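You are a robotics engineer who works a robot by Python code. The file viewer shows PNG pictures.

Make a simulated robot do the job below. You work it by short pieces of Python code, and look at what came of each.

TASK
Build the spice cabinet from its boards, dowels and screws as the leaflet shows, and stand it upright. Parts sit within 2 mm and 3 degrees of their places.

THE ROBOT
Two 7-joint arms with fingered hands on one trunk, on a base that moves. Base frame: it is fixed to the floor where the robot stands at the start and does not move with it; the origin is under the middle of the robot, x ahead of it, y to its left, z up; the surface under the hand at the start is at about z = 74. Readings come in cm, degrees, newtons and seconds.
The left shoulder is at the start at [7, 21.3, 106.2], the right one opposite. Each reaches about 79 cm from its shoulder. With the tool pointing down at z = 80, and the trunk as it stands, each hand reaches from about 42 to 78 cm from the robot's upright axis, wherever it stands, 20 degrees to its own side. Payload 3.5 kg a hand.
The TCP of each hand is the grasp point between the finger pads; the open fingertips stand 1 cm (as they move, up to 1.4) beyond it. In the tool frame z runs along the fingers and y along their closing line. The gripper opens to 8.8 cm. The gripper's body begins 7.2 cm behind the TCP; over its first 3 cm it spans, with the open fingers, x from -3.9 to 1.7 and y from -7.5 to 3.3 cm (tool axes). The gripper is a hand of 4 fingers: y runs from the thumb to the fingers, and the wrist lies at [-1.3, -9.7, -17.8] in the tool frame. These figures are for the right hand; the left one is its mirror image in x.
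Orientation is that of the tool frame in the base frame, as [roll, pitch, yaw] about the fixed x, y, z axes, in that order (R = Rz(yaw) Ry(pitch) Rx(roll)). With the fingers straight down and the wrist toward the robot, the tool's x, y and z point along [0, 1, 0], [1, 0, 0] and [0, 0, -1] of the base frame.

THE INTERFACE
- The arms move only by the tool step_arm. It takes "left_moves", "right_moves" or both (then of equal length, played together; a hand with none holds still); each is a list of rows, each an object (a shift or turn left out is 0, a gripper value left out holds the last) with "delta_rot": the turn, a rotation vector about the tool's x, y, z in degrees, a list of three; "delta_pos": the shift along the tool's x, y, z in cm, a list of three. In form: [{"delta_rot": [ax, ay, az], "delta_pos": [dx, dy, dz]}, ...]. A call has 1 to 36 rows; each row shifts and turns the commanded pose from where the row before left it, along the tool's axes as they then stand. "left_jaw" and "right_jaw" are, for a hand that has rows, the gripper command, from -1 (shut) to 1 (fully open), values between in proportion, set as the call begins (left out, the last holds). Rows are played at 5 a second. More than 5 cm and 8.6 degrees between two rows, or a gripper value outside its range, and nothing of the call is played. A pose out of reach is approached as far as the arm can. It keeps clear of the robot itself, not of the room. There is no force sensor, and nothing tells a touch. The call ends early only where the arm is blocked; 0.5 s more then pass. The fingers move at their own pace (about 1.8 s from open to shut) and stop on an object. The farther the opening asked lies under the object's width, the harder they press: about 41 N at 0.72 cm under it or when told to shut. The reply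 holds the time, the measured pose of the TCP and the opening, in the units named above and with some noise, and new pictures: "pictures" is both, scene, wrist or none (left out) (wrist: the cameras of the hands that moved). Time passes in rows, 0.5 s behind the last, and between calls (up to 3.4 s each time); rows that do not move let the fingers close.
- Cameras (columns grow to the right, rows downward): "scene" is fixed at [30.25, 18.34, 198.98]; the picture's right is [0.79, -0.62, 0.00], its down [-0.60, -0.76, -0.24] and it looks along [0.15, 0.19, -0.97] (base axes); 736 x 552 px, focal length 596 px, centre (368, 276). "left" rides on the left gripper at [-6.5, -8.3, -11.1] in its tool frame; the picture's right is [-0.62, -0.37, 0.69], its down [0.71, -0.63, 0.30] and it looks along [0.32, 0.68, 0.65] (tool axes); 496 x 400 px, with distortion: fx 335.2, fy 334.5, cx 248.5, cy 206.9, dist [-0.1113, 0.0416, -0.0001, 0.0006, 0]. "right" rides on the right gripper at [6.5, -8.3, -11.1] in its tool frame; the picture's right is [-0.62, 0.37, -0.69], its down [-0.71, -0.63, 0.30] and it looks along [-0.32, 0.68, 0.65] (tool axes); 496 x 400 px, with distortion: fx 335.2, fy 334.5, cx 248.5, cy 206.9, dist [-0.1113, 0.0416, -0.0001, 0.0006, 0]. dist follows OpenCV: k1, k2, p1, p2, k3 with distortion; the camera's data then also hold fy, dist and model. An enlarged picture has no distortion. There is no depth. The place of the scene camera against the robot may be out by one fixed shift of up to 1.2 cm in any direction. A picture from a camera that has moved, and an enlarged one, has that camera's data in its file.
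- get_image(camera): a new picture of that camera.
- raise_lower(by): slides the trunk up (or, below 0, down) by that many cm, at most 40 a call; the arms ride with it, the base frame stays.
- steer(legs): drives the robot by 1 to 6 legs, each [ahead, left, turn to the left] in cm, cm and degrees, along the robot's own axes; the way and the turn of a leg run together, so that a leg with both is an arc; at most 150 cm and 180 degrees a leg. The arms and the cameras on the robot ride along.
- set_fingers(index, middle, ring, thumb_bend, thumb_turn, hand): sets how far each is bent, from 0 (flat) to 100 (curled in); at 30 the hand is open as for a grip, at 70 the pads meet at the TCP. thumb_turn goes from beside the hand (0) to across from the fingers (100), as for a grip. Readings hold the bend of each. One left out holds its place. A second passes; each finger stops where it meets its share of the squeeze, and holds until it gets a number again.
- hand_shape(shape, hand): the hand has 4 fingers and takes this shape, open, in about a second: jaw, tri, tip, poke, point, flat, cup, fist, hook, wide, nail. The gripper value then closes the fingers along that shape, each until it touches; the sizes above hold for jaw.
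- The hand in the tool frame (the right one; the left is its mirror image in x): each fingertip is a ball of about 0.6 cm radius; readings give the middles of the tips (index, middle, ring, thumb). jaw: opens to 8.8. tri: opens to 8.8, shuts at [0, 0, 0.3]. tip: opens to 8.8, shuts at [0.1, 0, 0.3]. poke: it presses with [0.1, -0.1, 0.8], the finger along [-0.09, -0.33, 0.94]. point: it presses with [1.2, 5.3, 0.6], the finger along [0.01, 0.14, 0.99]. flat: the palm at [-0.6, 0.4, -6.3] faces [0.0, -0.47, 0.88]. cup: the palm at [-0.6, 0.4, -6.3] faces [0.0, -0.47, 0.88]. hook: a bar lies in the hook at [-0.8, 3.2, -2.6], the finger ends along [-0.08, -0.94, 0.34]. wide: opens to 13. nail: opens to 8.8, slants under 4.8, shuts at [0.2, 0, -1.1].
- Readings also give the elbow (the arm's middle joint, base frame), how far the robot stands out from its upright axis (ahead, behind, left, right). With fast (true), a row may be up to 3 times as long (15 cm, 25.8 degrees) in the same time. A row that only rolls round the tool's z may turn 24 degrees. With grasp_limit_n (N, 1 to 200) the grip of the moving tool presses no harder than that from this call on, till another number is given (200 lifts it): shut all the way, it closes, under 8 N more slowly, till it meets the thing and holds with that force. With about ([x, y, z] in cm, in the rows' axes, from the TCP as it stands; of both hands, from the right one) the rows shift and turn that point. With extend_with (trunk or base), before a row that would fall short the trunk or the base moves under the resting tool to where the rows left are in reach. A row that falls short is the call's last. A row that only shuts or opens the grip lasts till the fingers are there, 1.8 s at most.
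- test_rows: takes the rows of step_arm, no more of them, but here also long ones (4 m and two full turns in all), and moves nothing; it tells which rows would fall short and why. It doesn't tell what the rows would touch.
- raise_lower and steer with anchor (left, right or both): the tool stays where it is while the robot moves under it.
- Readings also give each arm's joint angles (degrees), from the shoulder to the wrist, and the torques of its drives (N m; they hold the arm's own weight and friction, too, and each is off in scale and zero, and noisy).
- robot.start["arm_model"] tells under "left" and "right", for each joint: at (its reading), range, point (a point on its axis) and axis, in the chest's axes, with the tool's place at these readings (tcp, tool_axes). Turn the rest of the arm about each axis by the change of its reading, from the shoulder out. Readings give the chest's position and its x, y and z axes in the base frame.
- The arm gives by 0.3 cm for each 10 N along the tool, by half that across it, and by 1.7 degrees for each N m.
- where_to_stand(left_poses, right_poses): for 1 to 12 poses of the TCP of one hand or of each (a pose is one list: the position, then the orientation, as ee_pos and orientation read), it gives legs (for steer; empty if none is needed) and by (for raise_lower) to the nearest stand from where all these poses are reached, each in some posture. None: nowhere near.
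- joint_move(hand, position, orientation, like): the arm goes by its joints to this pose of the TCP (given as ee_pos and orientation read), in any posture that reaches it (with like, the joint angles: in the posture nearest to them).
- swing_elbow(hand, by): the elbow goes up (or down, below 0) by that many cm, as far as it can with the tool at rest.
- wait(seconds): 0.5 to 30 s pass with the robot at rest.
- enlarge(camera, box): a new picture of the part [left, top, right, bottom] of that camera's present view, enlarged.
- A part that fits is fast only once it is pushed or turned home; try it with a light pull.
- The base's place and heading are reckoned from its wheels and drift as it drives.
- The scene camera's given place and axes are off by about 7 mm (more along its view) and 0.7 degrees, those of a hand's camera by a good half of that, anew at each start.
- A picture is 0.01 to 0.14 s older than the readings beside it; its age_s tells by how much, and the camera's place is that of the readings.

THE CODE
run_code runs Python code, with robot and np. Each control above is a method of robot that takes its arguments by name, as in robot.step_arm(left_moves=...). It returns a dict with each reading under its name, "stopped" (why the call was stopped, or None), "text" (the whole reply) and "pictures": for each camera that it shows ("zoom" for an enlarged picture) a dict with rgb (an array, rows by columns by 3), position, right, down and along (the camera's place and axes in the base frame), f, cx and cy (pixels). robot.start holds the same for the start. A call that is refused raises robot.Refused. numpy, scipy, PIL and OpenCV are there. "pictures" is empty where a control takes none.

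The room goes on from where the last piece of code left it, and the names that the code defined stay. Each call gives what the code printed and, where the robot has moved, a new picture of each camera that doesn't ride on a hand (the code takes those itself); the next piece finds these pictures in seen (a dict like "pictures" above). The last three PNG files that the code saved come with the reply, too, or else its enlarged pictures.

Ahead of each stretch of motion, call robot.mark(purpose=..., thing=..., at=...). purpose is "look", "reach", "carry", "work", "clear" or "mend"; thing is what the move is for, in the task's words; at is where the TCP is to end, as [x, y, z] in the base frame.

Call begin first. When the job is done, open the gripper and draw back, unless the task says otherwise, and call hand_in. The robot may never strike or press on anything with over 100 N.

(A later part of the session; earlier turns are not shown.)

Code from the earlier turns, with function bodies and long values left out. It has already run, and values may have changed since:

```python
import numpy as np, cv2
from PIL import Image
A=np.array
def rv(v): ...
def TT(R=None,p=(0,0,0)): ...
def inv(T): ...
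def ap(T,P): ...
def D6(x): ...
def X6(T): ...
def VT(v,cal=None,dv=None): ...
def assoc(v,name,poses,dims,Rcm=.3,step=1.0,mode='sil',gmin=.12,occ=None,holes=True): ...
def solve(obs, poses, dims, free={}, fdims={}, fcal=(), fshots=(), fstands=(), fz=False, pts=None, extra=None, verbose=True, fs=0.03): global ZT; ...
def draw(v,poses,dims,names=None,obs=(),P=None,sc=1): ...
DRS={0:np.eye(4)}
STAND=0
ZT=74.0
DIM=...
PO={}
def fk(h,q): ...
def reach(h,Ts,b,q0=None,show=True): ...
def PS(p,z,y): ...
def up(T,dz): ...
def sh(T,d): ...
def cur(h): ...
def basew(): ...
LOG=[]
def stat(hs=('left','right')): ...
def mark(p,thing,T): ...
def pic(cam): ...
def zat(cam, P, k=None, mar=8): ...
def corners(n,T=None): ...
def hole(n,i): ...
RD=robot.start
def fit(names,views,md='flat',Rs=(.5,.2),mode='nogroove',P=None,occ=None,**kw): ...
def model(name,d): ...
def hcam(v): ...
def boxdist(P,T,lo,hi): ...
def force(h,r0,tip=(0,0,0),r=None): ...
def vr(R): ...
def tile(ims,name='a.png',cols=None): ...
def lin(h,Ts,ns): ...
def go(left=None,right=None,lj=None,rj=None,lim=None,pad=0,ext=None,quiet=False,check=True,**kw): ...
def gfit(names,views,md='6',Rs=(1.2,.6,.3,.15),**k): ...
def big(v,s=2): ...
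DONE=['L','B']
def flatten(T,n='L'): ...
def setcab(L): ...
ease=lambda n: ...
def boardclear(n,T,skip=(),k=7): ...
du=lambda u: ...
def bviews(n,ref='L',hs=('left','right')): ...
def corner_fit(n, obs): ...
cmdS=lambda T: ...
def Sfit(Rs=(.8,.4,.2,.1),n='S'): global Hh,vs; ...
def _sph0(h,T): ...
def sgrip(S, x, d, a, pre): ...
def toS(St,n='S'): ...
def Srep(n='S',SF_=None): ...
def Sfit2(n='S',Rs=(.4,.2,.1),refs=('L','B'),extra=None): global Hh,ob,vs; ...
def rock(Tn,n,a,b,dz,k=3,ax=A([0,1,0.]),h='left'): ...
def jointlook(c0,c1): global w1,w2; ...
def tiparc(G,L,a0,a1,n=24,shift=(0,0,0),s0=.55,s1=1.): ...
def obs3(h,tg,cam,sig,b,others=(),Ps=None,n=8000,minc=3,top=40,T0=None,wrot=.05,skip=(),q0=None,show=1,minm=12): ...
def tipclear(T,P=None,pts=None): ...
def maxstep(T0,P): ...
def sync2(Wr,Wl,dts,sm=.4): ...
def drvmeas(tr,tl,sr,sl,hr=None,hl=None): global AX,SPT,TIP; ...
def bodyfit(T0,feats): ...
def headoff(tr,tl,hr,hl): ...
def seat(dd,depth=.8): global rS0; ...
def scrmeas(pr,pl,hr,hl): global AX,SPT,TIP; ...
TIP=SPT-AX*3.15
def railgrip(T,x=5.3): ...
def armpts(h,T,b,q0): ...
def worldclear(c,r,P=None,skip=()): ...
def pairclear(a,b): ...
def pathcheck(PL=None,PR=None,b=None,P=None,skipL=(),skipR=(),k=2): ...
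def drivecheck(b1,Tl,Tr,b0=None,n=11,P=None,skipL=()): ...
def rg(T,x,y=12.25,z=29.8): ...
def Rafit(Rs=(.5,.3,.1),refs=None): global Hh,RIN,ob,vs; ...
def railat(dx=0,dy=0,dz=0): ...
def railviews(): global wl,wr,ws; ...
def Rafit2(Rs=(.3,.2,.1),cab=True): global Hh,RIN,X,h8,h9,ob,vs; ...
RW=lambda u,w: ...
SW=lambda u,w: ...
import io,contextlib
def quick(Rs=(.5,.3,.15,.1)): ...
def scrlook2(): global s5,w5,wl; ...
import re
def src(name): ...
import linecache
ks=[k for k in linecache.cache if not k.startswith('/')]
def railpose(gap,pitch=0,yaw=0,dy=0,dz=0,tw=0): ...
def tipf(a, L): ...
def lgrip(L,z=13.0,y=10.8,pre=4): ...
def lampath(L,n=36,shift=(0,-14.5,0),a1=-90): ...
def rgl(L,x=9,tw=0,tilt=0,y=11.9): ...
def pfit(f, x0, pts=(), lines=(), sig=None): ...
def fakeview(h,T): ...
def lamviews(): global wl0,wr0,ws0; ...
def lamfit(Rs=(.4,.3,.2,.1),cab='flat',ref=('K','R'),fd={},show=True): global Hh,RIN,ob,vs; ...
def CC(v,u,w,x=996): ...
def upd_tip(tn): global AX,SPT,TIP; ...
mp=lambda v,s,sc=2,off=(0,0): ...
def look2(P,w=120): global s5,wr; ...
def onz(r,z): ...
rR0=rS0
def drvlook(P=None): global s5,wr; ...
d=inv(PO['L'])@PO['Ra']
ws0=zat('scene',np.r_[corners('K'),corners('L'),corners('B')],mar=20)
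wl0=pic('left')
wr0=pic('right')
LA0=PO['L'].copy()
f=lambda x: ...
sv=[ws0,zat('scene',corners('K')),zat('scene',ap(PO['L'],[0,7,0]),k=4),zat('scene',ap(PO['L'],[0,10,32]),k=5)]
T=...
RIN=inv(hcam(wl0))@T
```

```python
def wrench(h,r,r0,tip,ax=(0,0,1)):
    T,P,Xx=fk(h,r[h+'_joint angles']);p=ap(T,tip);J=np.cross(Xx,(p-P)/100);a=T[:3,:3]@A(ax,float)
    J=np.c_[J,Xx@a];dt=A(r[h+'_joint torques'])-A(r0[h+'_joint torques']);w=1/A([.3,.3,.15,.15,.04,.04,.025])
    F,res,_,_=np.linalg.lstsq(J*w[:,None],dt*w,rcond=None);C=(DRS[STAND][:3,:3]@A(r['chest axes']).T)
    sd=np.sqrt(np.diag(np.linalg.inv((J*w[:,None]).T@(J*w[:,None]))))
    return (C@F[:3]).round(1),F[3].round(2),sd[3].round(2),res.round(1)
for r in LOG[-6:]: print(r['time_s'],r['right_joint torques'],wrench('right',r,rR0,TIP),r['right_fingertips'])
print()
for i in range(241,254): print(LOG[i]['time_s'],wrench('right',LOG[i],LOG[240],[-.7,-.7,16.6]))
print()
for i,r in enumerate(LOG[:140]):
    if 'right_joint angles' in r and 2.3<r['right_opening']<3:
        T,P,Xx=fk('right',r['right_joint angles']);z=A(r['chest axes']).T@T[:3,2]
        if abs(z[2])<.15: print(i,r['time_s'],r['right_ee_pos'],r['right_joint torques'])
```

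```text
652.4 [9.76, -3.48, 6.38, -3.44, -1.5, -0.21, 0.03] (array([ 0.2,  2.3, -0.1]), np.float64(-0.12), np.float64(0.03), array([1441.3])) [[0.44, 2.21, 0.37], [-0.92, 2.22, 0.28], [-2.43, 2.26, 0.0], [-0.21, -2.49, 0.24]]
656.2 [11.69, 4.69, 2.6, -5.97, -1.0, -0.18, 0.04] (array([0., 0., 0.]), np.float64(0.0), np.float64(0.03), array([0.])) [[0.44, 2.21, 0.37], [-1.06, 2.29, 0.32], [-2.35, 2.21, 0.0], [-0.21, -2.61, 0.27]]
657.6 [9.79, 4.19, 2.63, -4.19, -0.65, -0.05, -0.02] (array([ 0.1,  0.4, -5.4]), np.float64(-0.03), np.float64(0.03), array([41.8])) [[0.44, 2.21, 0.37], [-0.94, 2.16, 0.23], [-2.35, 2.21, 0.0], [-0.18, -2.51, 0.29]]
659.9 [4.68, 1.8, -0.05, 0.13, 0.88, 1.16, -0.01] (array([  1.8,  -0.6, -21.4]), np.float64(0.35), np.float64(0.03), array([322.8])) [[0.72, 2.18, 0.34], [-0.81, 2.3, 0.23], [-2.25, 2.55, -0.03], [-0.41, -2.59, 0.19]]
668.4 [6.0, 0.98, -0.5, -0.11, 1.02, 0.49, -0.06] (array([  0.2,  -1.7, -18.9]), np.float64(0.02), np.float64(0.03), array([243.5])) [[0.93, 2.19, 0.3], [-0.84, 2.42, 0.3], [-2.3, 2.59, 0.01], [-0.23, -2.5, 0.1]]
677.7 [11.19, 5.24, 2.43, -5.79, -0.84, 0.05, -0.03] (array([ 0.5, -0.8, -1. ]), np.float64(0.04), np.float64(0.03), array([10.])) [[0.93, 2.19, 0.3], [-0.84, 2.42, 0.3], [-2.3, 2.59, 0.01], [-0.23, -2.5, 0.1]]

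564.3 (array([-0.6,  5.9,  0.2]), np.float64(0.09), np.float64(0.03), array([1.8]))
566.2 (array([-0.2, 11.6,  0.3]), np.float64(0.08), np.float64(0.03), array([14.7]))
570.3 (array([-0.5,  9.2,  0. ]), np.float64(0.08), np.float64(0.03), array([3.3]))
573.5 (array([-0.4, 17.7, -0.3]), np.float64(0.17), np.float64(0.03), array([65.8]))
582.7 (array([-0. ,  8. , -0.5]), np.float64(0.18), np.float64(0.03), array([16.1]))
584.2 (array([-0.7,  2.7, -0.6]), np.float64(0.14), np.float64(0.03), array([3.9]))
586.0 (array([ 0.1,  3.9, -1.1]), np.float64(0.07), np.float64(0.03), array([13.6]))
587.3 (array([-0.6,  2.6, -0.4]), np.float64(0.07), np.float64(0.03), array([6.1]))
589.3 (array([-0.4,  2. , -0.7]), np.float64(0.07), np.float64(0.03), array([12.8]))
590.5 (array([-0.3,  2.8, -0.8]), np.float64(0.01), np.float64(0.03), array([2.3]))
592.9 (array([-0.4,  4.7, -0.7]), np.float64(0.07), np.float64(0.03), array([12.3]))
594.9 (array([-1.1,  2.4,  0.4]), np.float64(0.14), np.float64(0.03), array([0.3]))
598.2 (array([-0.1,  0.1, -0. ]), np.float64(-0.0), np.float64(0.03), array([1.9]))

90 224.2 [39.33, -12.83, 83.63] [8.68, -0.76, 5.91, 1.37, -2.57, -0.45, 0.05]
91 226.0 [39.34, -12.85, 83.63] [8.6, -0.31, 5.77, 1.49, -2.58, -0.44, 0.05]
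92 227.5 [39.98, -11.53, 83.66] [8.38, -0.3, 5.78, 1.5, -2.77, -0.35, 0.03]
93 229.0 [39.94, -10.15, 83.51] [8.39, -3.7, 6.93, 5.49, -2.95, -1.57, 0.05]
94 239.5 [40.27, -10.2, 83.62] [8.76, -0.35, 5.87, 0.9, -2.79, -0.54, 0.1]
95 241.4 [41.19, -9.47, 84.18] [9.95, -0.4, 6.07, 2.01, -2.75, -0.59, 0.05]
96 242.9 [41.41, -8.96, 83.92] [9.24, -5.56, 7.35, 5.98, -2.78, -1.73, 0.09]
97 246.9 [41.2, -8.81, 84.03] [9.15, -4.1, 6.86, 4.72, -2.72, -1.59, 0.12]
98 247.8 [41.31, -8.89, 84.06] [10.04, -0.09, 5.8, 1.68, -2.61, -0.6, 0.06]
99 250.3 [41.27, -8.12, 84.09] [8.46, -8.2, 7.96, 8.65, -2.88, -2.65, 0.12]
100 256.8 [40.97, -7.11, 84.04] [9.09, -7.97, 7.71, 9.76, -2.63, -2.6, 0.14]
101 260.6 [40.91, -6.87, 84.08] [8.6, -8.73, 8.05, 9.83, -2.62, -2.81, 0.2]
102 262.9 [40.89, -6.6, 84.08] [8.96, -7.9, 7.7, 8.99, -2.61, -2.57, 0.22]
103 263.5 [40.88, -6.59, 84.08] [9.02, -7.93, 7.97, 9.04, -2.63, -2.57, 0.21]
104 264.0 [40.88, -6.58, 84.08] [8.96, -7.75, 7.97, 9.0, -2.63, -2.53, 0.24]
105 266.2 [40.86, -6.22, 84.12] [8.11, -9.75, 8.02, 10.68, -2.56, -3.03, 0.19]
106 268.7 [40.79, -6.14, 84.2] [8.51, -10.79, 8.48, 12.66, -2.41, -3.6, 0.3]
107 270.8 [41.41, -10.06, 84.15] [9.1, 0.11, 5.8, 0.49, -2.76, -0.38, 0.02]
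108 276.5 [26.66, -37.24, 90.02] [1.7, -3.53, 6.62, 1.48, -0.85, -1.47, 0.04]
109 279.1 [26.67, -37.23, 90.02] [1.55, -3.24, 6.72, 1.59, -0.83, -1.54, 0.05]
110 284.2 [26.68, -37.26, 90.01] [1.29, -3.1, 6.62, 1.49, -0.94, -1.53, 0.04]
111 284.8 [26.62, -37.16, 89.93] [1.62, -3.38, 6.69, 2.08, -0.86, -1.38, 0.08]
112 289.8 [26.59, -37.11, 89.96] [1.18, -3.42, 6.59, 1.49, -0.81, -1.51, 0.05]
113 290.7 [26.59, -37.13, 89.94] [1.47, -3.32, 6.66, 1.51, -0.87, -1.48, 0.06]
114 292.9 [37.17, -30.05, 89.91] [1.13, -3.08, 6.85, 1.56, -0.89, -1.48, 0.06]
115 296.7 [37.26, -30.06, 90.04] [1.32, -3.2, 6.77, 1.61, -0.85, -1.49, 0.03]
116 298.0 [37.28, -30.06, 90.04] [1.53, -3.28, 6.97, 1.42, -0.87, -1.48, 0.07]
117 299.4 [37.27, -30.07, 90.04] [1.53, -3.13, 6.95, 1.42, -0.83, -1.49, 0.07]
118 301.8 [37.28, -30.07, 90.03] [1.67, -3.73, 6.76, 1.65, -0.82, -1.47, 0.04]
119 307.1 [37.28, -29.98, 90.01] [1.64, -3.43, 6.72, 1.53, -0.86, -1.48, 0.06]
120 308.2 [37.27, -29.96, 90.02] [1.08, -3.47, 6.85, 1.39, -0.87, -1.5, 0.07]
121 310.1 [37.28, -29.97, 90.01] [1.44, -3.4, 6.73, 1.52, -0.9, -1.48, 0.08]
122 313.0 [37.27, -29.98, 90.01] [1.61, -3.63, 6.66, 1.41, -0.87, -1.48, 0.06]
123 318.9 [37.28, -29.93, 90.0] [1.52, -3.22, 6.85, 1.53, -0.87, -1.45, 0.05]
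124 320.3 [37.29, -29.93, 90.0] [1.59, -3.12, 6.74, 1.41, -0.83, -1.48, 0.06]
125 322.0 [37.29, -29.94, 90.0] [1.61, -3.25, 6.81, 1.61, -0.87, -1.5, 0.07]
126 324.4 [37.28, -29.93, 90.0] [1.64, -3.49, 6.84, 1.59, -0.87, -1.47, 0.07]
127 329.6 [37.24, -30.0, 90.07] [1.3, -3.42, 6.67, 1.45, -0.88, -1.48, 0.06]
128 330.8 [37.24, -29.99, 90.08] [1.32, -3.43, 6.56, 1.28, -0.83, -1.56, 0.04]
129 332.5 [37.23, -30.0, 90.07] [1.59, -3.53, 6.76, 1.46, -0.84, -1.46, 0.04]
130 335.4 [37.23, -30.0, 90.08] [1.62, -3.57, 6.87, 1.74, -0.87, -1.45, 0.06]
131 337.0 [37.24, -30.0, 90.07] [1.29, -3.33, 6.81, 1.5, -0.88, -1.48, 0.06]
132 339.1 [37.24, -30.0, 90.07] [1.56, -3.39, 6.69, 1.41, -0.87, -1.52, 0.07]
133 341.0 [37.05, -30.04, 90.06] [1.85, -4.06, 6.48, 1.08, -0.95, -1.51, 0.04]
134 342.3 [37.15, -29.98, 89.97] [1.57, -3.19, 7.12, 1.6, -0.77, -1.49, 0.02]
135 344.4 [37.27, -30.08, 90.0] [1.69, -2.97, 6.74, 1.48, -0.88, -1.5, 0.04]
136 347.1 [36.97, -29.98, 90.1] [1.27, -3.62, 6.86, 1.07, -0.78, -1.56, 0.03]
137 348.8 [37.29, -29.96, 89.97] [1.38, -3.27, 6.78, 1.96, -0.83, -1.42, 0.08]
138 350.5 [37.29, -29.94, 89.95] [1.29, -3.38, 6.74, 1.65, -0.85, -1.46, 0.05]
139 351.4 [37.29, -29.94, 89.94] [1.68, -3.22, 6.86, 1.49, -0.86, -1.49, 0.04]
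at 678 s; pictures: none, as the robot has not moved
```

```python
for i in range(92,108): print(LOG[i]['time_s'],wrench('right',LOG[i],LOG[98],[-1,0,16.6]),LOG[i]['right_fingertips'][3],LOG[i]['right_fingertips'][2])
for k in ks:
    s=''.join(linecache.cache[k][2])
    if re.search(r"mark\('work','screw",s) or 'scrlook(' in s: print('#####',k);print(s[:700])
```

```text
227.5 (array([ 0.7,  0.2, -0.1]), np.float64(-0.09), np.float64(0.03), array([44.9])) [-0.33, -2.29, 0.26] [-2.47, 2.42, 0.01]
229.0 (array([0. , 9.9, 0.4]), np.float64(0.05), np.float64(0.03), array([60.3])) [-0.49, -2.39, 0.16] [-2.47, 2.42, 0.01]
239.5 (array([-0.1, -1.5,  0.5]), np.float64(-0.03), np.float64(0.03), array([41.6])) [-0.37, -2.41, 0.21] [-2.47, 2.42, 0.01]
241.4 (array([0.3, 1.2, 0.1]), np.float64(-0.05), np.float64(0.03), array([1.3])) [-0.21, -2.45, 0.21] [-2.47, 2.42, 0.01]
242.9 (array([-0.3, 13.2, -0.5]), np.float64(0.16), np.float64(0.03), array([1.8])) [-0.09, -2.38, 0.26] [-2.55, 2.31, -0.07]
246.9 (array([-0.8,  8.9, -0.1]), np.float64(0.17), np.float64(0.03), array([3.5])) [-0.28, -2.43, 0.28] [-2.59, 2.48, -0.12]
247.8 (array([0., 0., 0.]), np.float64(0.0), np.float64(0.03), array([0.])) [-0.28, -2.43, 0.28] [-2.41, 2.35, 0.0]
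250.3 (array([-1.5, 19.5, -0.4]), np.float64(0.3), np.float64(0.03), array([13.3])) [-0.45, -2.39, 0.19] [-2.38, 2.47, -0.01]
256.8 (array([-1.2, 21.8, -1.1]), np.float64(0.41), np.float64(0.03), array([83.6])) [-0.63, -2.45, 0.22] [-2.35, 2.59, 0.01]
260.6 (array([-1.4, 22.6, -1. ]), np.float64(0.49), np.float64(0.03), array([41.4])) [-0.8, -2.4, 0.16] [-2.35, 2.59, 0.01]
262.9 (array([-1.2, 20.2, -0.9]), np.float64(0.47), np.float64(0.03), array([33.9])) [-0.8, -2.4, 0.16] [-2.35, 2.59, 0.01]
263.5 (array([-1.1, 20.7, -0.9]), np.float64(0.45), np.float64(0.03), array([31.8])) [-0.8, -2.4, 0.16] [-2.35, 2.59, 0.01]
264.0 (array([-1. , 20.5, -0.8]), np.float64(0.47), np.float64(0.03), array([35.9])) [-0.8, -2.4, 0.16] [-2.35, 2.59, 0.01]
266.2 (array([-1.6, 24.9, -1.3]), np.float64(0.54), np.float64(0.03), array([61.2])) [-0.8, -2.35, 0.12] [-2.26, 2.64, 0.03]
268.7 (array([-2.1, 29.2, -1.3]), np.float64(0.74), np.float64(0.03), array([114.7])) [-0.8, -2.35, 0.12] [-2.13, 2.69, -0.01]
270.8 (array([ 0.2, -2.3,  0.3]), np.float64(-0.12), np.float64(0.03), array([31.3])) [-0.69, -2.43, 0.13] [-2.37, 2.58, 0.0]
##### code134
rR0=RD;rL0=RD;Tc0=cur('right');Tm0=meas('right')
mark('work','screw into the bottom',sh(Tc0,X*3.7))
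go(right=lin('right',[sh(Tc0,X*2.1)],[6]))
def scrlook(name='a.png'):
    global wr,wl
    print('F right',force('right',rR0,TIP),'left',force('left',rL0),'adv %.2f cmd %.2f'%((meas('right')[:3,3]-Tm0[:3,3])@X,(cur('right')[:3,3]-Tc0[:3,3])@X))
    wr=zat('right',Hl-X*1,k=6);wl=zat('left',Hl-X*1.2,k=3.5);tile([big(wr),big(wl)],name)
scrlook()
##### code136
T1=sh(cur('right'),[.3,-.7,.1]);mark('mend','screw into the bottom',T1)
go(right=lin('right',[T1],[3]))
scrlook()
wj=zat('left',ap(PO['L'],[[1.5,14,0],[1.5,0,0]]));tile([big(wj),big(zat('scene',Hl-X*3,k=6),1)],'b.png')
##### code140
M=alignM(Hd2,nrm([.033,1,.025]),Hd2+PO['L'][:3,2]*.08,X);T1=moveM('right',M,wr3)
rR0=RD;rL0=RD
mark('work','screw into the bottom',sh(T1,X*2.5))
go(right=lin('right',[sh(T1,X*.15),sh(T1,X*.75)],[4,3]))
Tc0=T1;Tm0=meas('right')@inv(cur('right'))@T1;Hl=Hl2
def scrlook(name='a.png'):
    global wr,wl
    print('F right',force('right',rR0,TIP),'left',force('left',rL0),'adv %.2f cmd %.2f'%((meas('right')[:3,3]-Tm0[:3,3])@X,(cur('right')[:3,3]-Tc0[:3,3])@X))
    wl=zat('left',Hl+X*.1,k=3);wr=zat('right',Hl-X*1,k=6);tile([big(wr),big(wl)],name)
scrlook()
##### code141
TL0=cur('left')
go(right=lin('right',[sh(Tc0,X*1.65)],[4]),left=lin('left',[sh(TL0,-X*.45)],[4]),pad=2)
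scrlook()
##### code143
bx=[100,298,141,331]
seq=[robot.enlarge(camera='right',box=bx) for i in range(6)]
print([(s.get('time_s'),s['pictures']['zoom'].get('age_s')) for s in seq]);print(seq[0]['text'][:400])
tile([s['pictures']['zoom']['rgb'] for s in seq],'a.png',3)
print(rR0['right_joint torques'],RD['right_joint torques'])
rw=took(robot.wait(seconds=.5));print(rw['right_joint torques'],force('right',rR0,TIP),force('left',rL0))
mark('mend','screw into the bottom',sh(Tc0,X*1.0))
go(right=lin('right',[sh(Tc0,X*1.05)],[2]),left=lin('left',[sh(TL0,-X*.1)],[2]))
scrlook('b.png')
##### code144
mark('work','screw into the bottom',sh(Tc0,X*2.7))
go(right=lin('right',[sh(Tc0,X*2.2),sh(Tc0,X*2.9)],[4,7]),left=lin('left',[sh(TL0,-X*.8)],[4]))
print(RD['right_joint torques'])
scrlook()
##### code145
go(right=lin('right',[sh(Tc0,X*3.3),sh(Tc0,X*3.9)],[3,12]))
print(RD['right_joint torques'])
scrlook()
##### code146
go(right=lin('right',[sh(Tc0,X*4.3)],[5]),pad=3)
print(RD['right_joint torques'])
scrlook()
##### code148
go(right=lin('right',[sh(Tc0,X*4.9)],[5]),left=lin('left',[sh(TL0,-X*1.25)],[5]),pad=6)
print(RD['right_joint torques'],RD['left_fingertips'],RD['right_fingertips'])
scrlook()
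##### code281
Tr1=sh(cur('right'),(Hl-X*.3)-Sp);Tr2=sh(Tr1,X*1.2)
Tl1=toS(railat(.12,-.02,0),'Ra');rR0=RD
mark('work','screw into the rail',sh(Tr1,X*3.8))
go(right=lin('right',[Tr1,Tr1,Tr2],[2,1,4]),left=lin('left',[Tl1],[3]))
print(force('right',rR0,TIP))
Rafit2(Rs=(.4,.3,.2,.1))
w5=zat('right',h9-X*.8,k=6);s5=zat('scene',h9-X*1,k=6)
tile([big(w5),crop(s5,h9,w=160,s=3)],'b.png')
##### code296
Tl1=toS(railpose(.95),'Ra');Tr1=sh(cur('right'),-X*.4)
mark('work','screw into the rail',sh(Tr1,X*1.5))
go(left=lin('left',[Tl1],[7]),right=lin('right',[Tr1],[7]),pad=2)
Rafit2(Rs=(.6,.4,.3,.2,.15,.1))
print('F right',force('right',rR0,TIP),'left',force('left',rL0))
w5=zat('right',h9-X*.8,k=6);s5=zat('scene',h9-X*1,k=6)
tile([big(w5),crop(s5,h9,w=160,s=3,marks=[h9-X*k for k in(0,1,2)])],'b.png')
at 678 s; pictures: none, as the robot has not moved
```

```python
setcab(flatten(PO['L'],'B'))
sv=[zat('scene',np.r_[corners('L'),corners('B')],mar=15),zat('scene',ap(PO['L'],[20,3,0]),k=6),zat('scene',ap(PO['L'],[0,10,0]),k=6),zat('scene',ap(PO['L'],[0,10,32]),k=5)]
for Rc in (.4,.2,.1):
    ob=sum([assoc(v,k,PO,DIM,Rc,mode='all',step=.3) for k in DONE for v in sv],[]);solve(ob,PO,DIM,{tuple(DONE):[0,1,5]},fs=Rc/5,verbose=Rc==.1)
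print(corners('B').round(2))
tile([draw(sv[1],PO,DIM,DONE,P=[[34.4,v_,ZT] for v_ in range(6,30,2)],sc=1.35),draw(sv[0],PO,DIM,DONE,sc=1.35)],'a.png')
for r in LOG:
    if r.get('left_shape') in('hook','flat','fist','cup','poke') or r.get('right_shape') in('hook','flat','fist','cup') or (r.get('left_bend') and r['left_bend'][4]<99): print(r['time_s'],r['left_shape'],r['left_bend'],r['left_fingertips'])
```

```text
2.0, -0.57, -4.51], [-0.51, -0.31, -3.38]]
186.1 poke [71.0, 93.0, 95.0, 100.0, 100.0] [[-0.24, 0.08, 0.22], [0.66, -0.36, -3.83], [2.0, -0.57, -4.51], [-0.51, -0.31, -3.38]]
187.8 poke [71.0, 93.0, 95.0, 100.0, 100.0] [[-0.24, 0.08, 0.22], [0.66, -0.36, -3.83], [2.0, -0.57, -4.51], [-0.51, -0.31, -3.38]]
190.2 poke [71.0, 93.0, 95.0, 100.0, 100.0] [[-0.24, 0.08, 0.22], [0.66, -0.36, -3.83], [2.0, -0.57, -4.51], [-0.51, -0.31, -3.38]]
194.0 poke [71.0, 93.0, 95.0, 100.0, 100.0] [[-0.24, 0.08, 0.22], [0.66, -0.36, -3.83], [2.0, -0.57, -4.51], [-0.51, -0.31, -3.38]]
196.8 poke [71.0, 93.0, 95.0, 100.0, 100.0] [[-0.24, 0.08, 0.22], [0.66, -0.36, -3.83], [2.0, -0.57, -4.51], [-0.51, -0.31, -3.38]]
199.6 poke [71.0, 93.0, 95.0, 100.0, 100.0] [[-0.24, 0.08, 0.22], [0.66, -0.36, -3.83], [2.0, -0.57, -4.51], [-0.51, -0.31, -3.38]]
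200.9 poke [71.0, 93.0, 95.0, 100.0, 100.0] [[-0.24, 0.08, 0.22], [0.66, -0.36, -3.83], [2.0, -0.57, -4.51], [-0.51, -0.31, -3.38]]
204.6 poke [71.0, 93.0, 95.0, 100.0, 100.0] [[-0.24, 0.08, 0.22], [0.66, -0.36, -3.83], [2.0, -0.57, -4.51], [-0.51, -0.31, -3.38]]
206.4 poke [71.0, 93.0, 95.0, 100.0, 100.0] [[-0.24, 0.08, 0.22], [0.66, -0.36, -3.83], [2.0, -0.57, -4.51], [-0.51, -0.31, -3.38]]
208.1 poke [71.0, 93.0, 95.0, 100.0, 100.0] [[-0.24, 0.08, 0.22], [0.66, -0.36, -3.83], [2.0, -0.57, -4.51], [-0.51, -0.31, -3.38]]
209.4 poke [71.0, 93.0, 95.0, 100.0, 100.0] [[-0.24, 0.08, 0.22], [0.66, -0.36, -3.83], [2.0, -0.57, -4.51], [-0.51, -0.31, -3.38]]
212.2 poke [71.0, 93.0, 95.0, 100.0, 100.0] [[-0.24, 0.08, 0.22], [0.66, -0.36, -3.83], [2.0, -0.57, -4.51], [-0.51, -0.31, -3.38]]
214.8 poke [71.0, 93.0, 95.0, 100.0, 100.0] [[-0.24, 0.08, 0.22], [0.66, -0.36, -3.83], [2.0, -0.57, -4.51], [-0.51, -0.31, -3.38]]
217.4 poke [71.0, 93.0, 95.0, 100.0, 100.0] [[-0.24, 0.08, 0.22], [0.66, -0.36, -3.83], [2.0, -0.57, -4.51], [-0.51, -0.31, -3.38]]
218.3 jaw [32.0, 35.0, 36.0, 35.0, 98.0] [[-0.36, 4.69, 0.3], [0.94, 4.6, 0.37], [2.41, 4.31, 0.17], [0.01, -4.78, 0.24]]
290.7 tri [32.0, 31.0, 93.0, 33.0, 98.0] [[-0.63, 4.67, 0.23], [0.74, 4.93, 0.35], [2.15, -0.62, -4.4], [0.04, -4.96, 0.08]]
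292.9 tri [32.0, 30.0, 95.0, 33.0, 97.0] [[-0.63, 4.67, 0.23], [0.65, 5.05, 0.28], [2.08, -0.58, -4.62], [0.04, -4.96, 0.08]]
337.0 poke [66.0, 91.0, 92.0, 100.0, 93.0] [[-0.09, 0.53, 0.44], [0.67, -0.32, -3.72], [2.2, -0.61, -4.2], [-0.93, 0.09, -3.3]]
339.1 poke [71.0, 93.0, 95.0, 100.0, 100.0] [[-0.21, 0.02, 0.32], [0.78, -0.27, -4.01], [2.09, -0.63, -4.65], [-0.48, -0.21, -3.36]]
341.0 poke [71.0, 93.0, 95.0, 100.0, 100.0] [[-0.26, -0.14, 0.18], [0.78, -0.27, -4.01], [2.09, -0.63, -4.65], [-0.48, -0.21, -3.36]]
342.3 poke [72.0, 93.0, 95.0, 100.0, 100.0] [[-0.26, -0.14, 0.18], [0.78, -0.27, -4.01], [2.09, -0.63, -4.65], [-0.48, -0.21, -3.36]]
344.4 poke [71.0, 93.0, 95.0, 100.0, 100.0] [[-0.11, -0.23, 0.29], [0.78, -0.27, -4.01], [2.09, -0.63, -4.65], [-0.55, -0.31, -3.39]]
347.1 poke [72.0, 93.0, 95.0, 100.0, 100.0] [[-0.11, -0.23, 0.29], [0.78, -0.27, -4.01], [2.09, -0.63, -4.65], [-0.42, -0.23, -3.35]]
348.8 poke [71.0, 93.0, 95.0, 100.0, 100.0] [[-0.2, -0.03, 0.14], [0.78, -0.27, -4.01], [2.09, -0.63, -4.65], [-0.42, -0.23, -3.35]]
350.5 poke [71.0, 93.0, 95.0, 100.0, 100.0] [[-0.2, -0.03, 0.14], [0.78, -0.27, -4.01], [2.09, -0.63, -4.65], [-0.42, -0.23, -3.35]]
373.2 fingers [50.0, 50.0, 50.0, 100.0, 35.0] [[-0.48, 2.81, 0.3], [0.9, 2.82, 0.27], [2.31, 2.88, 0.03], [-2.25, 3.11, -3.21]]
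376.8 fingers [50.0, 51.0, 50.0, 100.0, 36.0] [[-0.4, 2.72, 0.32], [0.98, 2.71, 0.24], [2.31, 2.88, 0.03], [-2.55, 3.06, -3.2]]
382.6 fingers [50.0, 50.0, 50.0, 100.0, 35.0] [[-0.47, 2.77, 0.29], [0.93, 2.84, 0.3], [2.31, 2.88, 0.03], [-2.35, 3.06, -3.2]]
386.2 fingers [51.0, 50.0, 50.0, 100.0, 35.0] [[-0.76, 2.68, 0.32], [0.96, 2.76, 0.29], [2.31, 2.88, 0.03], [-2.35, 3.06, -3.2]]
387.7 fingers [50.0, 50.0, 50.0, 100.0, 35.0] [[-0.51, 2.77, 0.29], [0.96, 2.76, 0.29], [2.31, 2.88, 0.03], [-2.35, 3.06, -3.2]]
388.6 jaw [31.0, 30.0, 31.0, 33.0, 93.0] [[-0.49, 4.89, 0.22], [0.93, 5.06, 0.35], [2.32, 4.84, 0.13], [-0.38, -4.7, 0.31]]
404.9 jaw [64.0, 70.0, 73.0, 64.0, 95.0] [[-0.52, 1.06, 0.52], [0.87, 0.55, 0.25], [2.35, -0.09, -0.21], [-0.73, -1.1, 0.14]]
407.2 jaw [64.0, 70.0, 73.0, 64.0, 95.0] [[-0.52, 1.06, 0.52], [0.88, 0.48, 0.3], [2.22, 0.0, -0.34], [-0.73, -1.1, 0.14]]
409.3 jaw [64.0, 70.0, 72.0, 64.0, 95.0] [[-0.64, 0.89, 0.54], [0.91, 0.62, 0.31], [2.35, 0.0, -0.25], [-0.73, -1.1, 0.14]]
410.5 jaw [64.0, 70.0, 72.0, 64.0, 95.0] [[-0.66, 1.14, 0.54], [0.91, 0.62, 0.31], [2.32, 0.17, -0.21], [-0.73, -1.1, 0.14]]
419.3 jaw [65.0, 68.0, 71.0, 66.0, 97.0] [[-0.47, 1.06, 0.41], [0.51, 0.88, 0.25], [2.33, 0.43, -0.09], [-0.63, -0.93, 0.21]]
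421.9 jaw [65.0, 68.0, 70.0, 66.0, 97.0] [[-0.47, 1.06, 0.41], [0.85, 0.94, 0.25], [2.28, 0.65, 0.02], [-0.17, -1.05, 0.19]]
423.2 jaw [65.0, 68.0, 70.0, 66.0, 96.0] [[-0.62, 1.14, 0.43], [0.85, 0.94, 0.25], [2.31, 0.6, 0.0], [-0.21, -0.98, 0.23]]
424.3 jaw [65.0, 68.0, 70.0, 66.0, 96.0] [[-0.51, 1.1, 0.41], [1.24, 0.91, 0.22], [2.31, 0.6, 0.0], [-0.21, -0.98, 0.23]]
426.3 jaw [65.0, 69.0, 70.0, 66.0, 96.0] [[-0.51, 1.1, 0.41], [1.17, 0.9, 0.17], [2.31, 0.6, 0.0], [-0.21, -0.98, 0.23]]
427.9 jaw [66.0, 70.0, 70.0, 66.0, 98.0] [[-0.47, 1.13, 0.33], [1.09, 0.79, 0.12], [2.31, 0.6, 0.0], [-0.55, -1.01, 0.16]]
429.6 jaw [66.0, 70.0, 70.0, 66.0, 97.0] [[-0.47, 1.13, 0.33], [1.09, 0.79, 0.12], [2.31, 0.6, 0.0], [-0.68, -0.96, 0.18]]
431.2 jaw [66.0, 70.0, 70.0, 65.0, 97.0] [[-0.5, 1.1, 0.26], [1.09, 0.79, 0.12], [2.31, 0.6, 0.0], [-0.68, -0.96, 0.18]]
435.8 poke [69.0, 90.0, 93.0, 100.0, 92.0] [[-0.15, 0.27, 0.3], [0.69, -0.27, -3.63], [2.09, -0.61, -4.39], [-1.03, 0.11, -3.3]]
436.9 poke [71.0, 93.0, 95.0, 100.0, 100.0] [[-0.27, 0.03, 0.25], [0.72, -0.29, -4.05], [2.14, -0.61, -4.61], [-0.49, -0.33, -3.38]]
439.3 poke [70.0, 93.0, 95.0, 100.0, 100.0] [[-0.11, 0.26, 0.32], [0.72, -0.29, -4.05], [2.14, -0.61, -4.61], [-0.49, -0.33, -3.38]]
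440.6 poke [70.0, 93.0, 95.0, 100.0, 100.0] [[-0.14, 0.13, 0.25], [0.72, -0.29, -4.05], [2.14, -0.61, -4.61], [-0.49, -0.33, -3.38]]
443.5 poke [69.0, 93.0, 95.0, 100.0, 100.0] [[-0.18, 0.2, 0.33], [0.72, -0.29, -4.05], [2.14, -0.61, -4.61], [-0.49, -0.33, -3.38]]
448.8 poke [66.0, 93.0, 95.0, 100.0, 100.0] [[-0.09, 0.5, 0.36], [0.72, -0.29, -4.05], [2.14, -0.61, -4.61], [-0.49, -0.33, -3.38]]
452.9 poke [65.0, 93.0, 95.0, 100.0, 100.0] [[-0.09, 0.5, 0.36], [0.72, -0.29, -4.05], [2.14, -0.61, -4.61], [-0.49, -0.33, -3.38]]
454.0 poke [69.0, 93.0, 95.0, 100.0, 100.0] [[-0.2, 0.21, 0.32], [0.72, -0.29, -4.05], [2.14, -0.61, -4.61], [-0.49, -0.33, -3.38]]
456.1 poke [71.0, 93.0, 95.0, 100.0, 100.0] [[-0.24, 0.0, 0.31], [0.72, -0.29, -4.05], [2.14, -0.61, -4.61], [-0.49, -0.33, -3.38]]
457.0 jaw [32.0, 33.0, 34.0, 34.0, 98.0] [[-0.45, 4.68, 0.35], [0.88, 4.71, 0.24], [2.37, 4.51, 0.13], [0.02, -4.8, 0.26]]
478.6 tri [31.0, 30.0, 92.0, 30.0, 97.0] [[-0.74, 4.84, 0.24], [0.72, 5.01, 0.27], [2.09, -0.7, -4.19], [-0.02, -5.02, 0.1]]
505.0 jaw [31.0, 31.0, 35.0, 34.0, 97.0] [[-0.57, 4.67, 0.29], [0.89, 4.86, 0.29], [2.31, 4.53, 0.25], [-0.01, -5.14, 0.04]]
509.9 jaw [38.0, 38.0, 38.0, 39.0, 98.0] [[-0.5, 4.12, 0.28], [0.86, 4.07, 0.27], [2.26, 4.21, -0.01], [-0.05, -4.2, 0.2]]
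513.6 jaw [38.0, 38.0, 38.0, 39.0, 98.0] [[-0.5, 4.12, 0.28], [0.86, 4.07, 0.27], [2.26, 4.21, -0.01], [-0.05, -4.2, 0.2]]
515.8 jaw [38.0, 38.0, 38.0, 39.0, 98.0] [[-0.5, 4.12, 0.28], [0.86, 4.07, 0.27], [2.26, 4.21, -0.01], [-0.05, -4.2, 0.2]]
517.0 jaw [38.0, 38.0, 38.0, 39.0, 98.0] [[-0.5, 4.12, 0.28], [0.86, 4.07, 0.27], [2.26, 4.21, -0.01], [-0.05, -4.2, 0.2]]
532.8 jaw [50.0, 51.0, 53.0, 55.0, 98.0] [[-0.23, 2.81, 0.24], [0.88, 2.65, 0.41], [2.17, 2.53, -0.05], [-0.42, -2.77, 0.25]]
643.3 jaw [33.0, 34.0, 34.0, 33.0, 97.0] [[-0.5, 4.56, 0.28], [0.93, 4.63, 0.29], [2.33, 4.6, 0.03], [0.03, -4.68, 0.14]]
645.3 jaw [38.0, 38.0, 38.0, 39.0, 98.0] [[-0.56, 4.08, 0.39], [0.93, 4.11, 0.23], [2.31, 4.16, -0.04], [0.0, -4.19, 0.19]]
at 678 s; pictures: a.png
```

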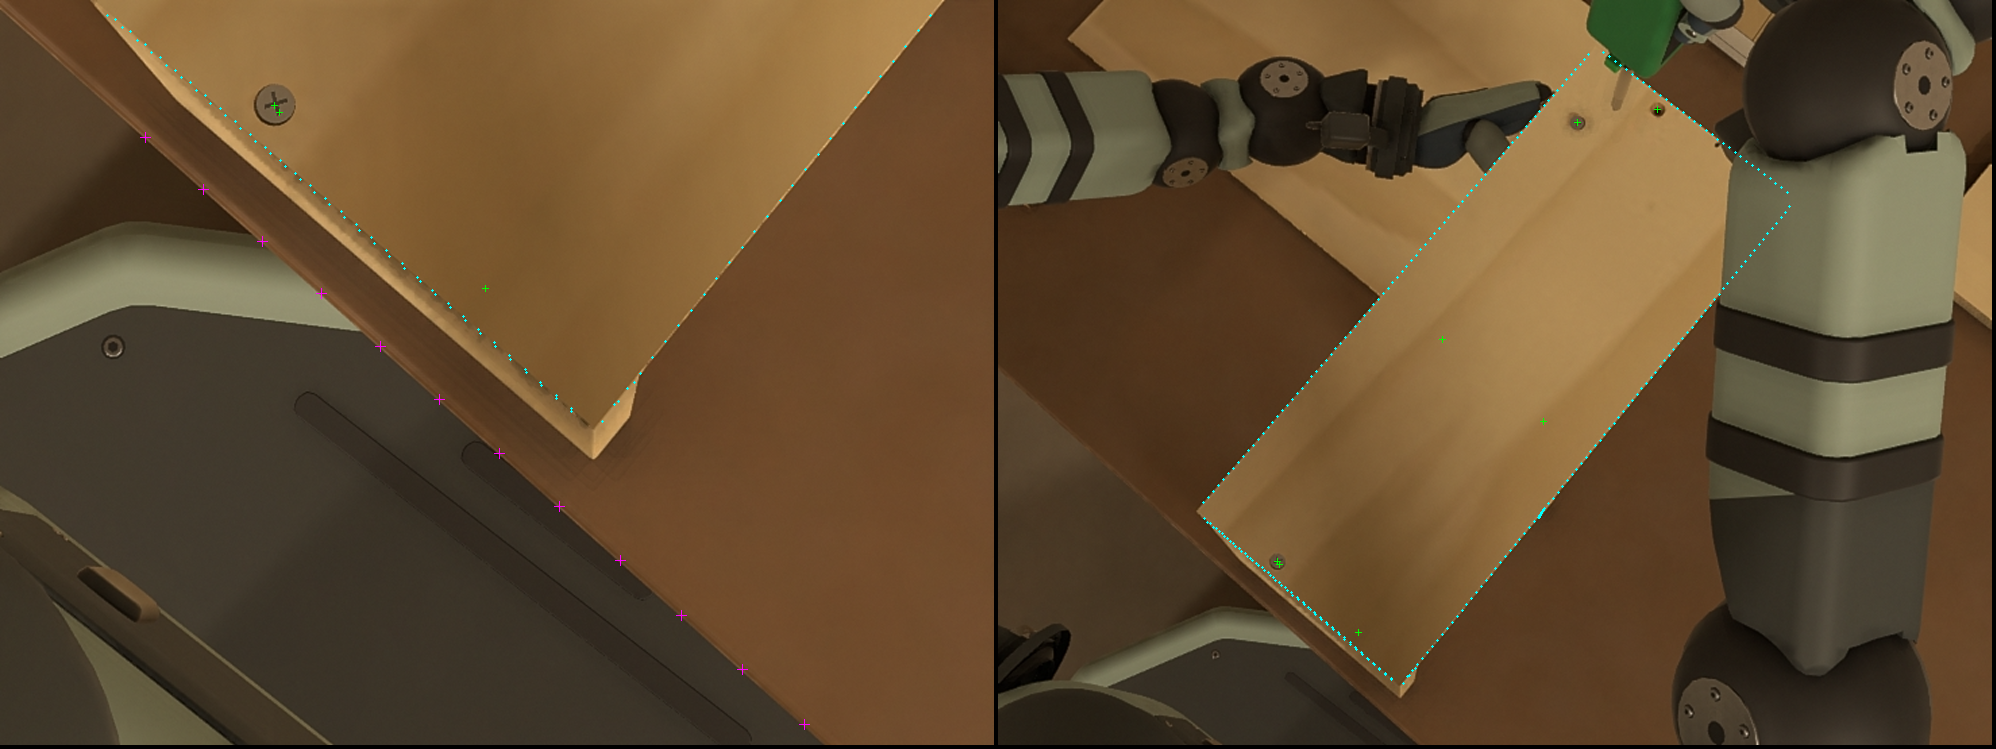

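```python
Hh=hcam(pic('left'))
pp=lambda s,n=0,x=.6:A([x,.4+.88*s-.47*n,-6.3+.47*s+.88*n])
Pm=ap(Hh,[pp(s) for s in range(-5,4)])
a=zat('scene',ap(Hh,[0,-2,-7]),k=6);b=zat('right',ap(Hh,[0,-2,-7]),k=5)
tile([draw(a,PO,DIM,[],P=Pm,sc=1.35),big(draw(b,PO,DIM,[],P=Pm))],'a.png')
print(inv(Hh)@VT(a)[:,3],inv(Hh)@VT(b)[:,3])
```

```text
[-113.18500576  -31.46990582    8.79642882    1.        ] [-45.89836358  -6.7231373    5.79090319   1.        ]
at 678 s; pictures: a.png
```

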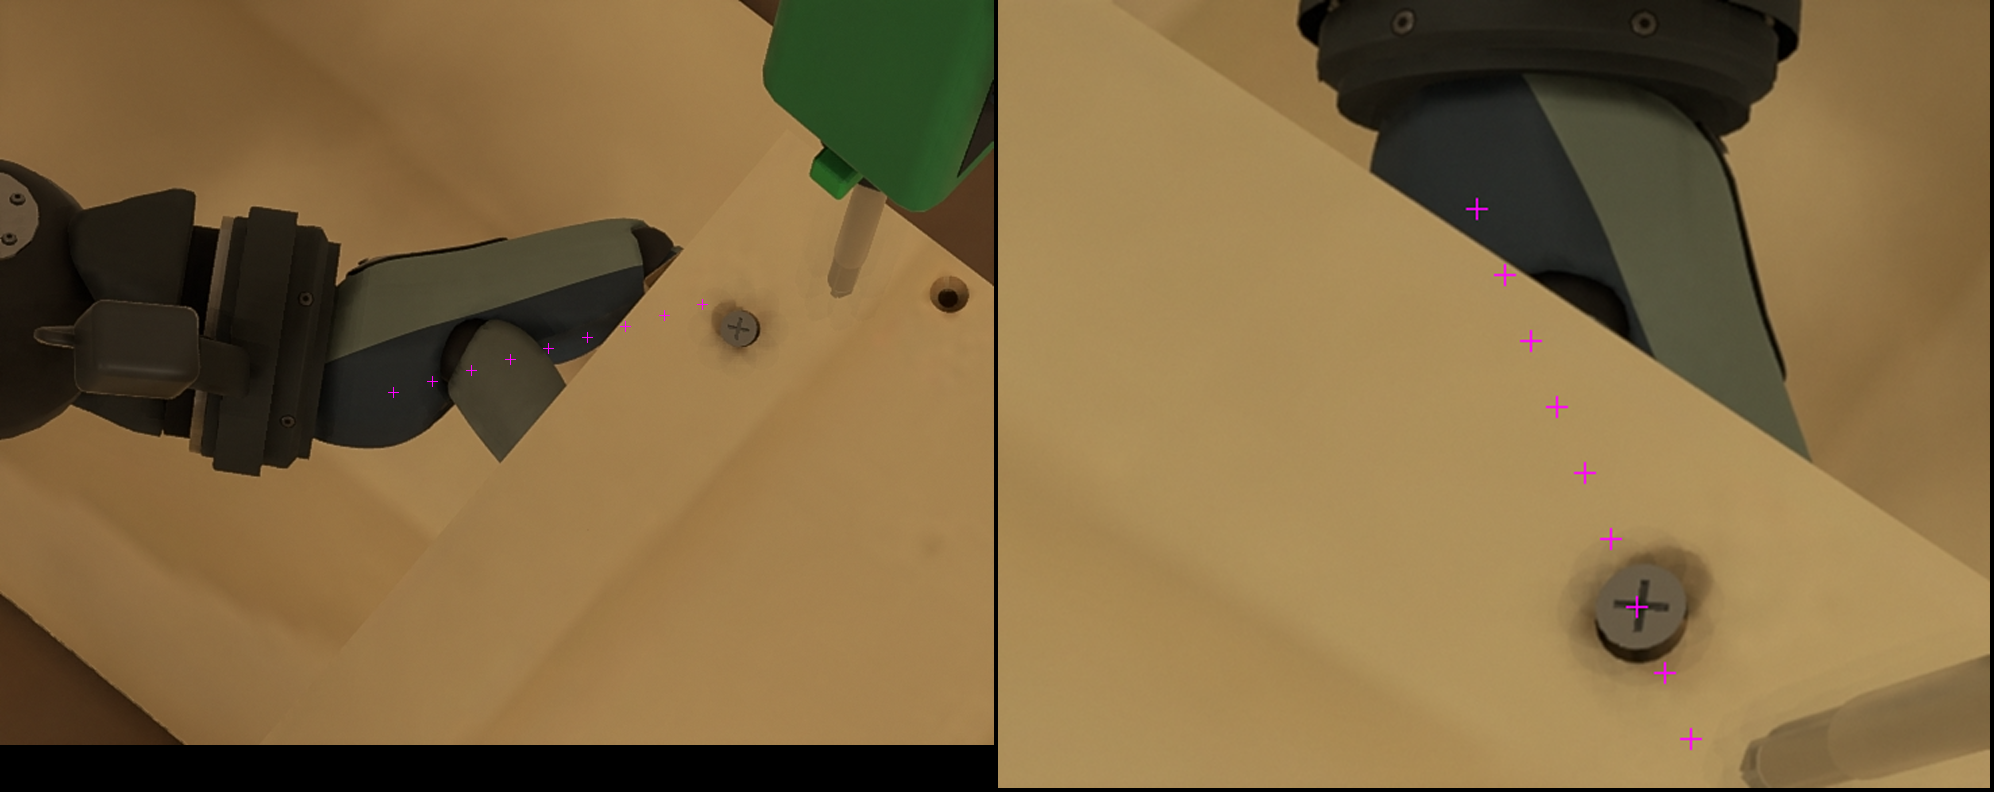

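```python
wl0=pic('left')
x,T=pfit(lambda x:railpose(*x),[0.,0,-9,0,0,100],
  pts=[(wl0,2,(302,748),[26.5,11.28,32.3])],
  lines=[(wl0,2,(738,5),[1.5,12.62,27.3],[26,12.62,27.3]),(wl0,2,(350,445),[1.5,12.62,27.3],[26,12.62,27.3]),(wl0,2,(965,207),[1.5,11.28,32.3],[26,11.28,32.3]),(wl0,2,(590,522),[1.5,11.28,32.3],[26,11.28,32.3]),(wl0,2,(165,737),[26.5,11.28,27.3],[26.5,11.28,32.3])],sig=[.1,30,30,.1,.1,60])
PO['Ra']=T;Hh=hcam(wl0);RIN=inv(Hh)@T;print(corners('Ra').round(2),ap(inv(RIN),RD['left_fingertips']).round(2),ap(RIN,[14,11.95,29.8]).round(2))
def palmgrip(L,x=14.5,tw=-22,s=-1.,n=1.1):
    R=L@TT(None,[x,11.95,29.8])@TT(rv([tw,0,0]))@PS([0,0,0],[0,-1,0],[0,0,1]);return R@TT(None,-pp(s,n,.9))
b=basew()
for tw in (125,135,145):
    Tq=toS(railpose(0,0,0,0,0,tw),'Ra');a=armpts('left',Tq,b,RD['left_joint angles']);print(tw,round(a[2]),a[3].round(),round(worldclear(a[0],a[1],None,('Ra',)),1))
for tw in (-10,-20,-28):
    Tq=palmgrip(PO['L'],tw=tw);a=armpts('left',Tq,b,RD['left_joint angles']);print(tw,round(a[2]),a[3].round(),ap(inv(PO['L']),a[0][6:10]).round(1).tolist(),(boxdist(a[0],PO['S'],model('S',DIM)['lo'],model('S',DIM)['hi'])-a[1]).min().round(1))
tile([big(draw(wl0,PO,DIM,['Ra']))],'a.png')
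```

```text
[-4.0000e-02 -1.0000e-01 -8.6800e+00  1.4000e-01  7.0000e-02  1.0203e+02] res 0.07
[[65.21 29.23 99.  ]
 [64.27 24.34 98.85]
 [66.51 28.98 99.2 ]
 [65.57 24.08 99.05]
 [68.98 29.26 74.28]
 [68.04 24.36 74.14]
 [70.29 29.   74.48]
 [69.35 24.11 74.34]] [[14.26 13.12 31.56]
 [15.88 13.12 31.54]
 [17.11 13.14 31.17]
 [14.21 10.73 31.55]] [-0.6   0.51 -1.6 ]
125 64 [ 71.  46.  71.  76. -16. -51. -13.] 6.3
135 50 [ 71.  40.  72.  65. -13. -65. -13.] 6.3
145 35 [ 71.  32.  73.  52.  -8. -80. -17.] 6.3
-10 45 [ 61.  47.  73.  99. -37.   1. -25.] [[14.9, 22.3, 19.1], [7.1, 16.4, 21.6], [14.6, 15.3, 27.7], [14.8, 18.2, 23.6]] 3.5
-20 42 [ 57.  46.  75. 102. -42.  13. -30.] [[14.9, 20.2, 17.5], [7.1, 14.9, 21.0], [14.6, 14.9, 27.1], [14.8, 17.0, 22.6]] 1.7
-28 36 [ 53.  43.  78. 104. -48.  21. -37.] [[14.9, 18.5, 16.5], [7.1, 13.6, 20.6], [14.6, 14.5, 26.7], [14.8, 16.0, 22.0]] -0.2
at 678 s; pictures: a.png
```

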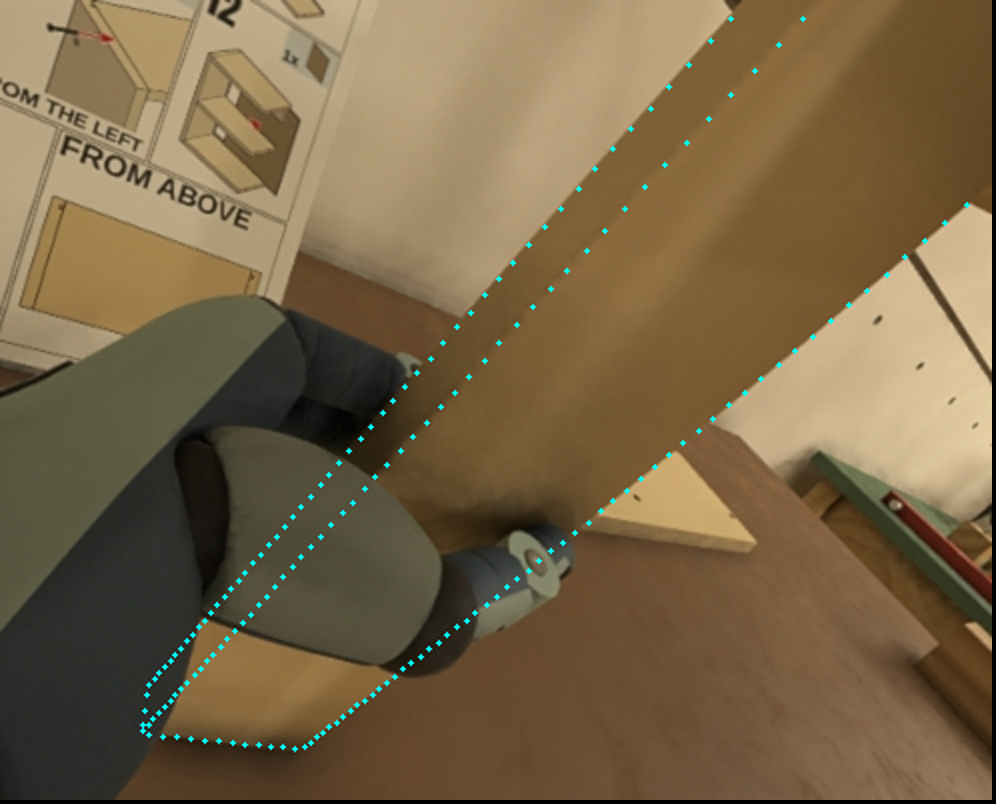

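```python
x0=x.copy();x1=A([0,0,0.4,0,0,154.])
def rr(f):
    g=min(1,f*1.6);y=x0+(x1-x0)*g;y[5]=x0[5]+(x1[5]-x0[5])*f;y[0]=x0[0]*(1-g);return railpose(*y)
P=A([up(toS(rr(f),'Ra'),.3*np.sin(np.pi*min(1,f*1.02))**.5 if f<.98 else 0) for f in ease(15)])
print(maxstep(cur('left'),P));reach('left',[P[-1]],b,q0=RD['left_joint angles'])
mark('mend','rail (turn it back to flat)',P[-1])
go(left=P,pad=1)
PO['Ra']=hcam(pic('left'))@RIN
wl0=pic('left');ws0=zat('scene',np.r_[corners('L'),corners('B')],mar=20)
tile([big(draw(wl0,PO,DIM,['Ra']+DONE)),draw(ws0,PO,DIM,DONE,sc=1.35)],'a.png');print(RD['left_fingertips'])
```

```text
(np.float64(0.46913373460397206), np.float64(5.640799443631074))
 q [ 71.  23.  72.  36.  -0. -95. -24.] err 0.0 mar 20 elb [ 46.  45. 100.] wr [73. 44. 87.]
left t 681 p [63.95 25.99 85.88] dp [0.61 0.16 0.22] dr [-0.15 -0.35 -0.54] open 1.74 q [70, 20, 73, 30, -7, -98, -18] elb [ 46.  44. 100.]
[[-0.54, 1.36, 0.28], [1.02, 1.62, 0.3], [2.3, 1.88, 0.05], [-0.43, -0.97, 0.06]]
at 681 s; pictures: scene, a.png
```

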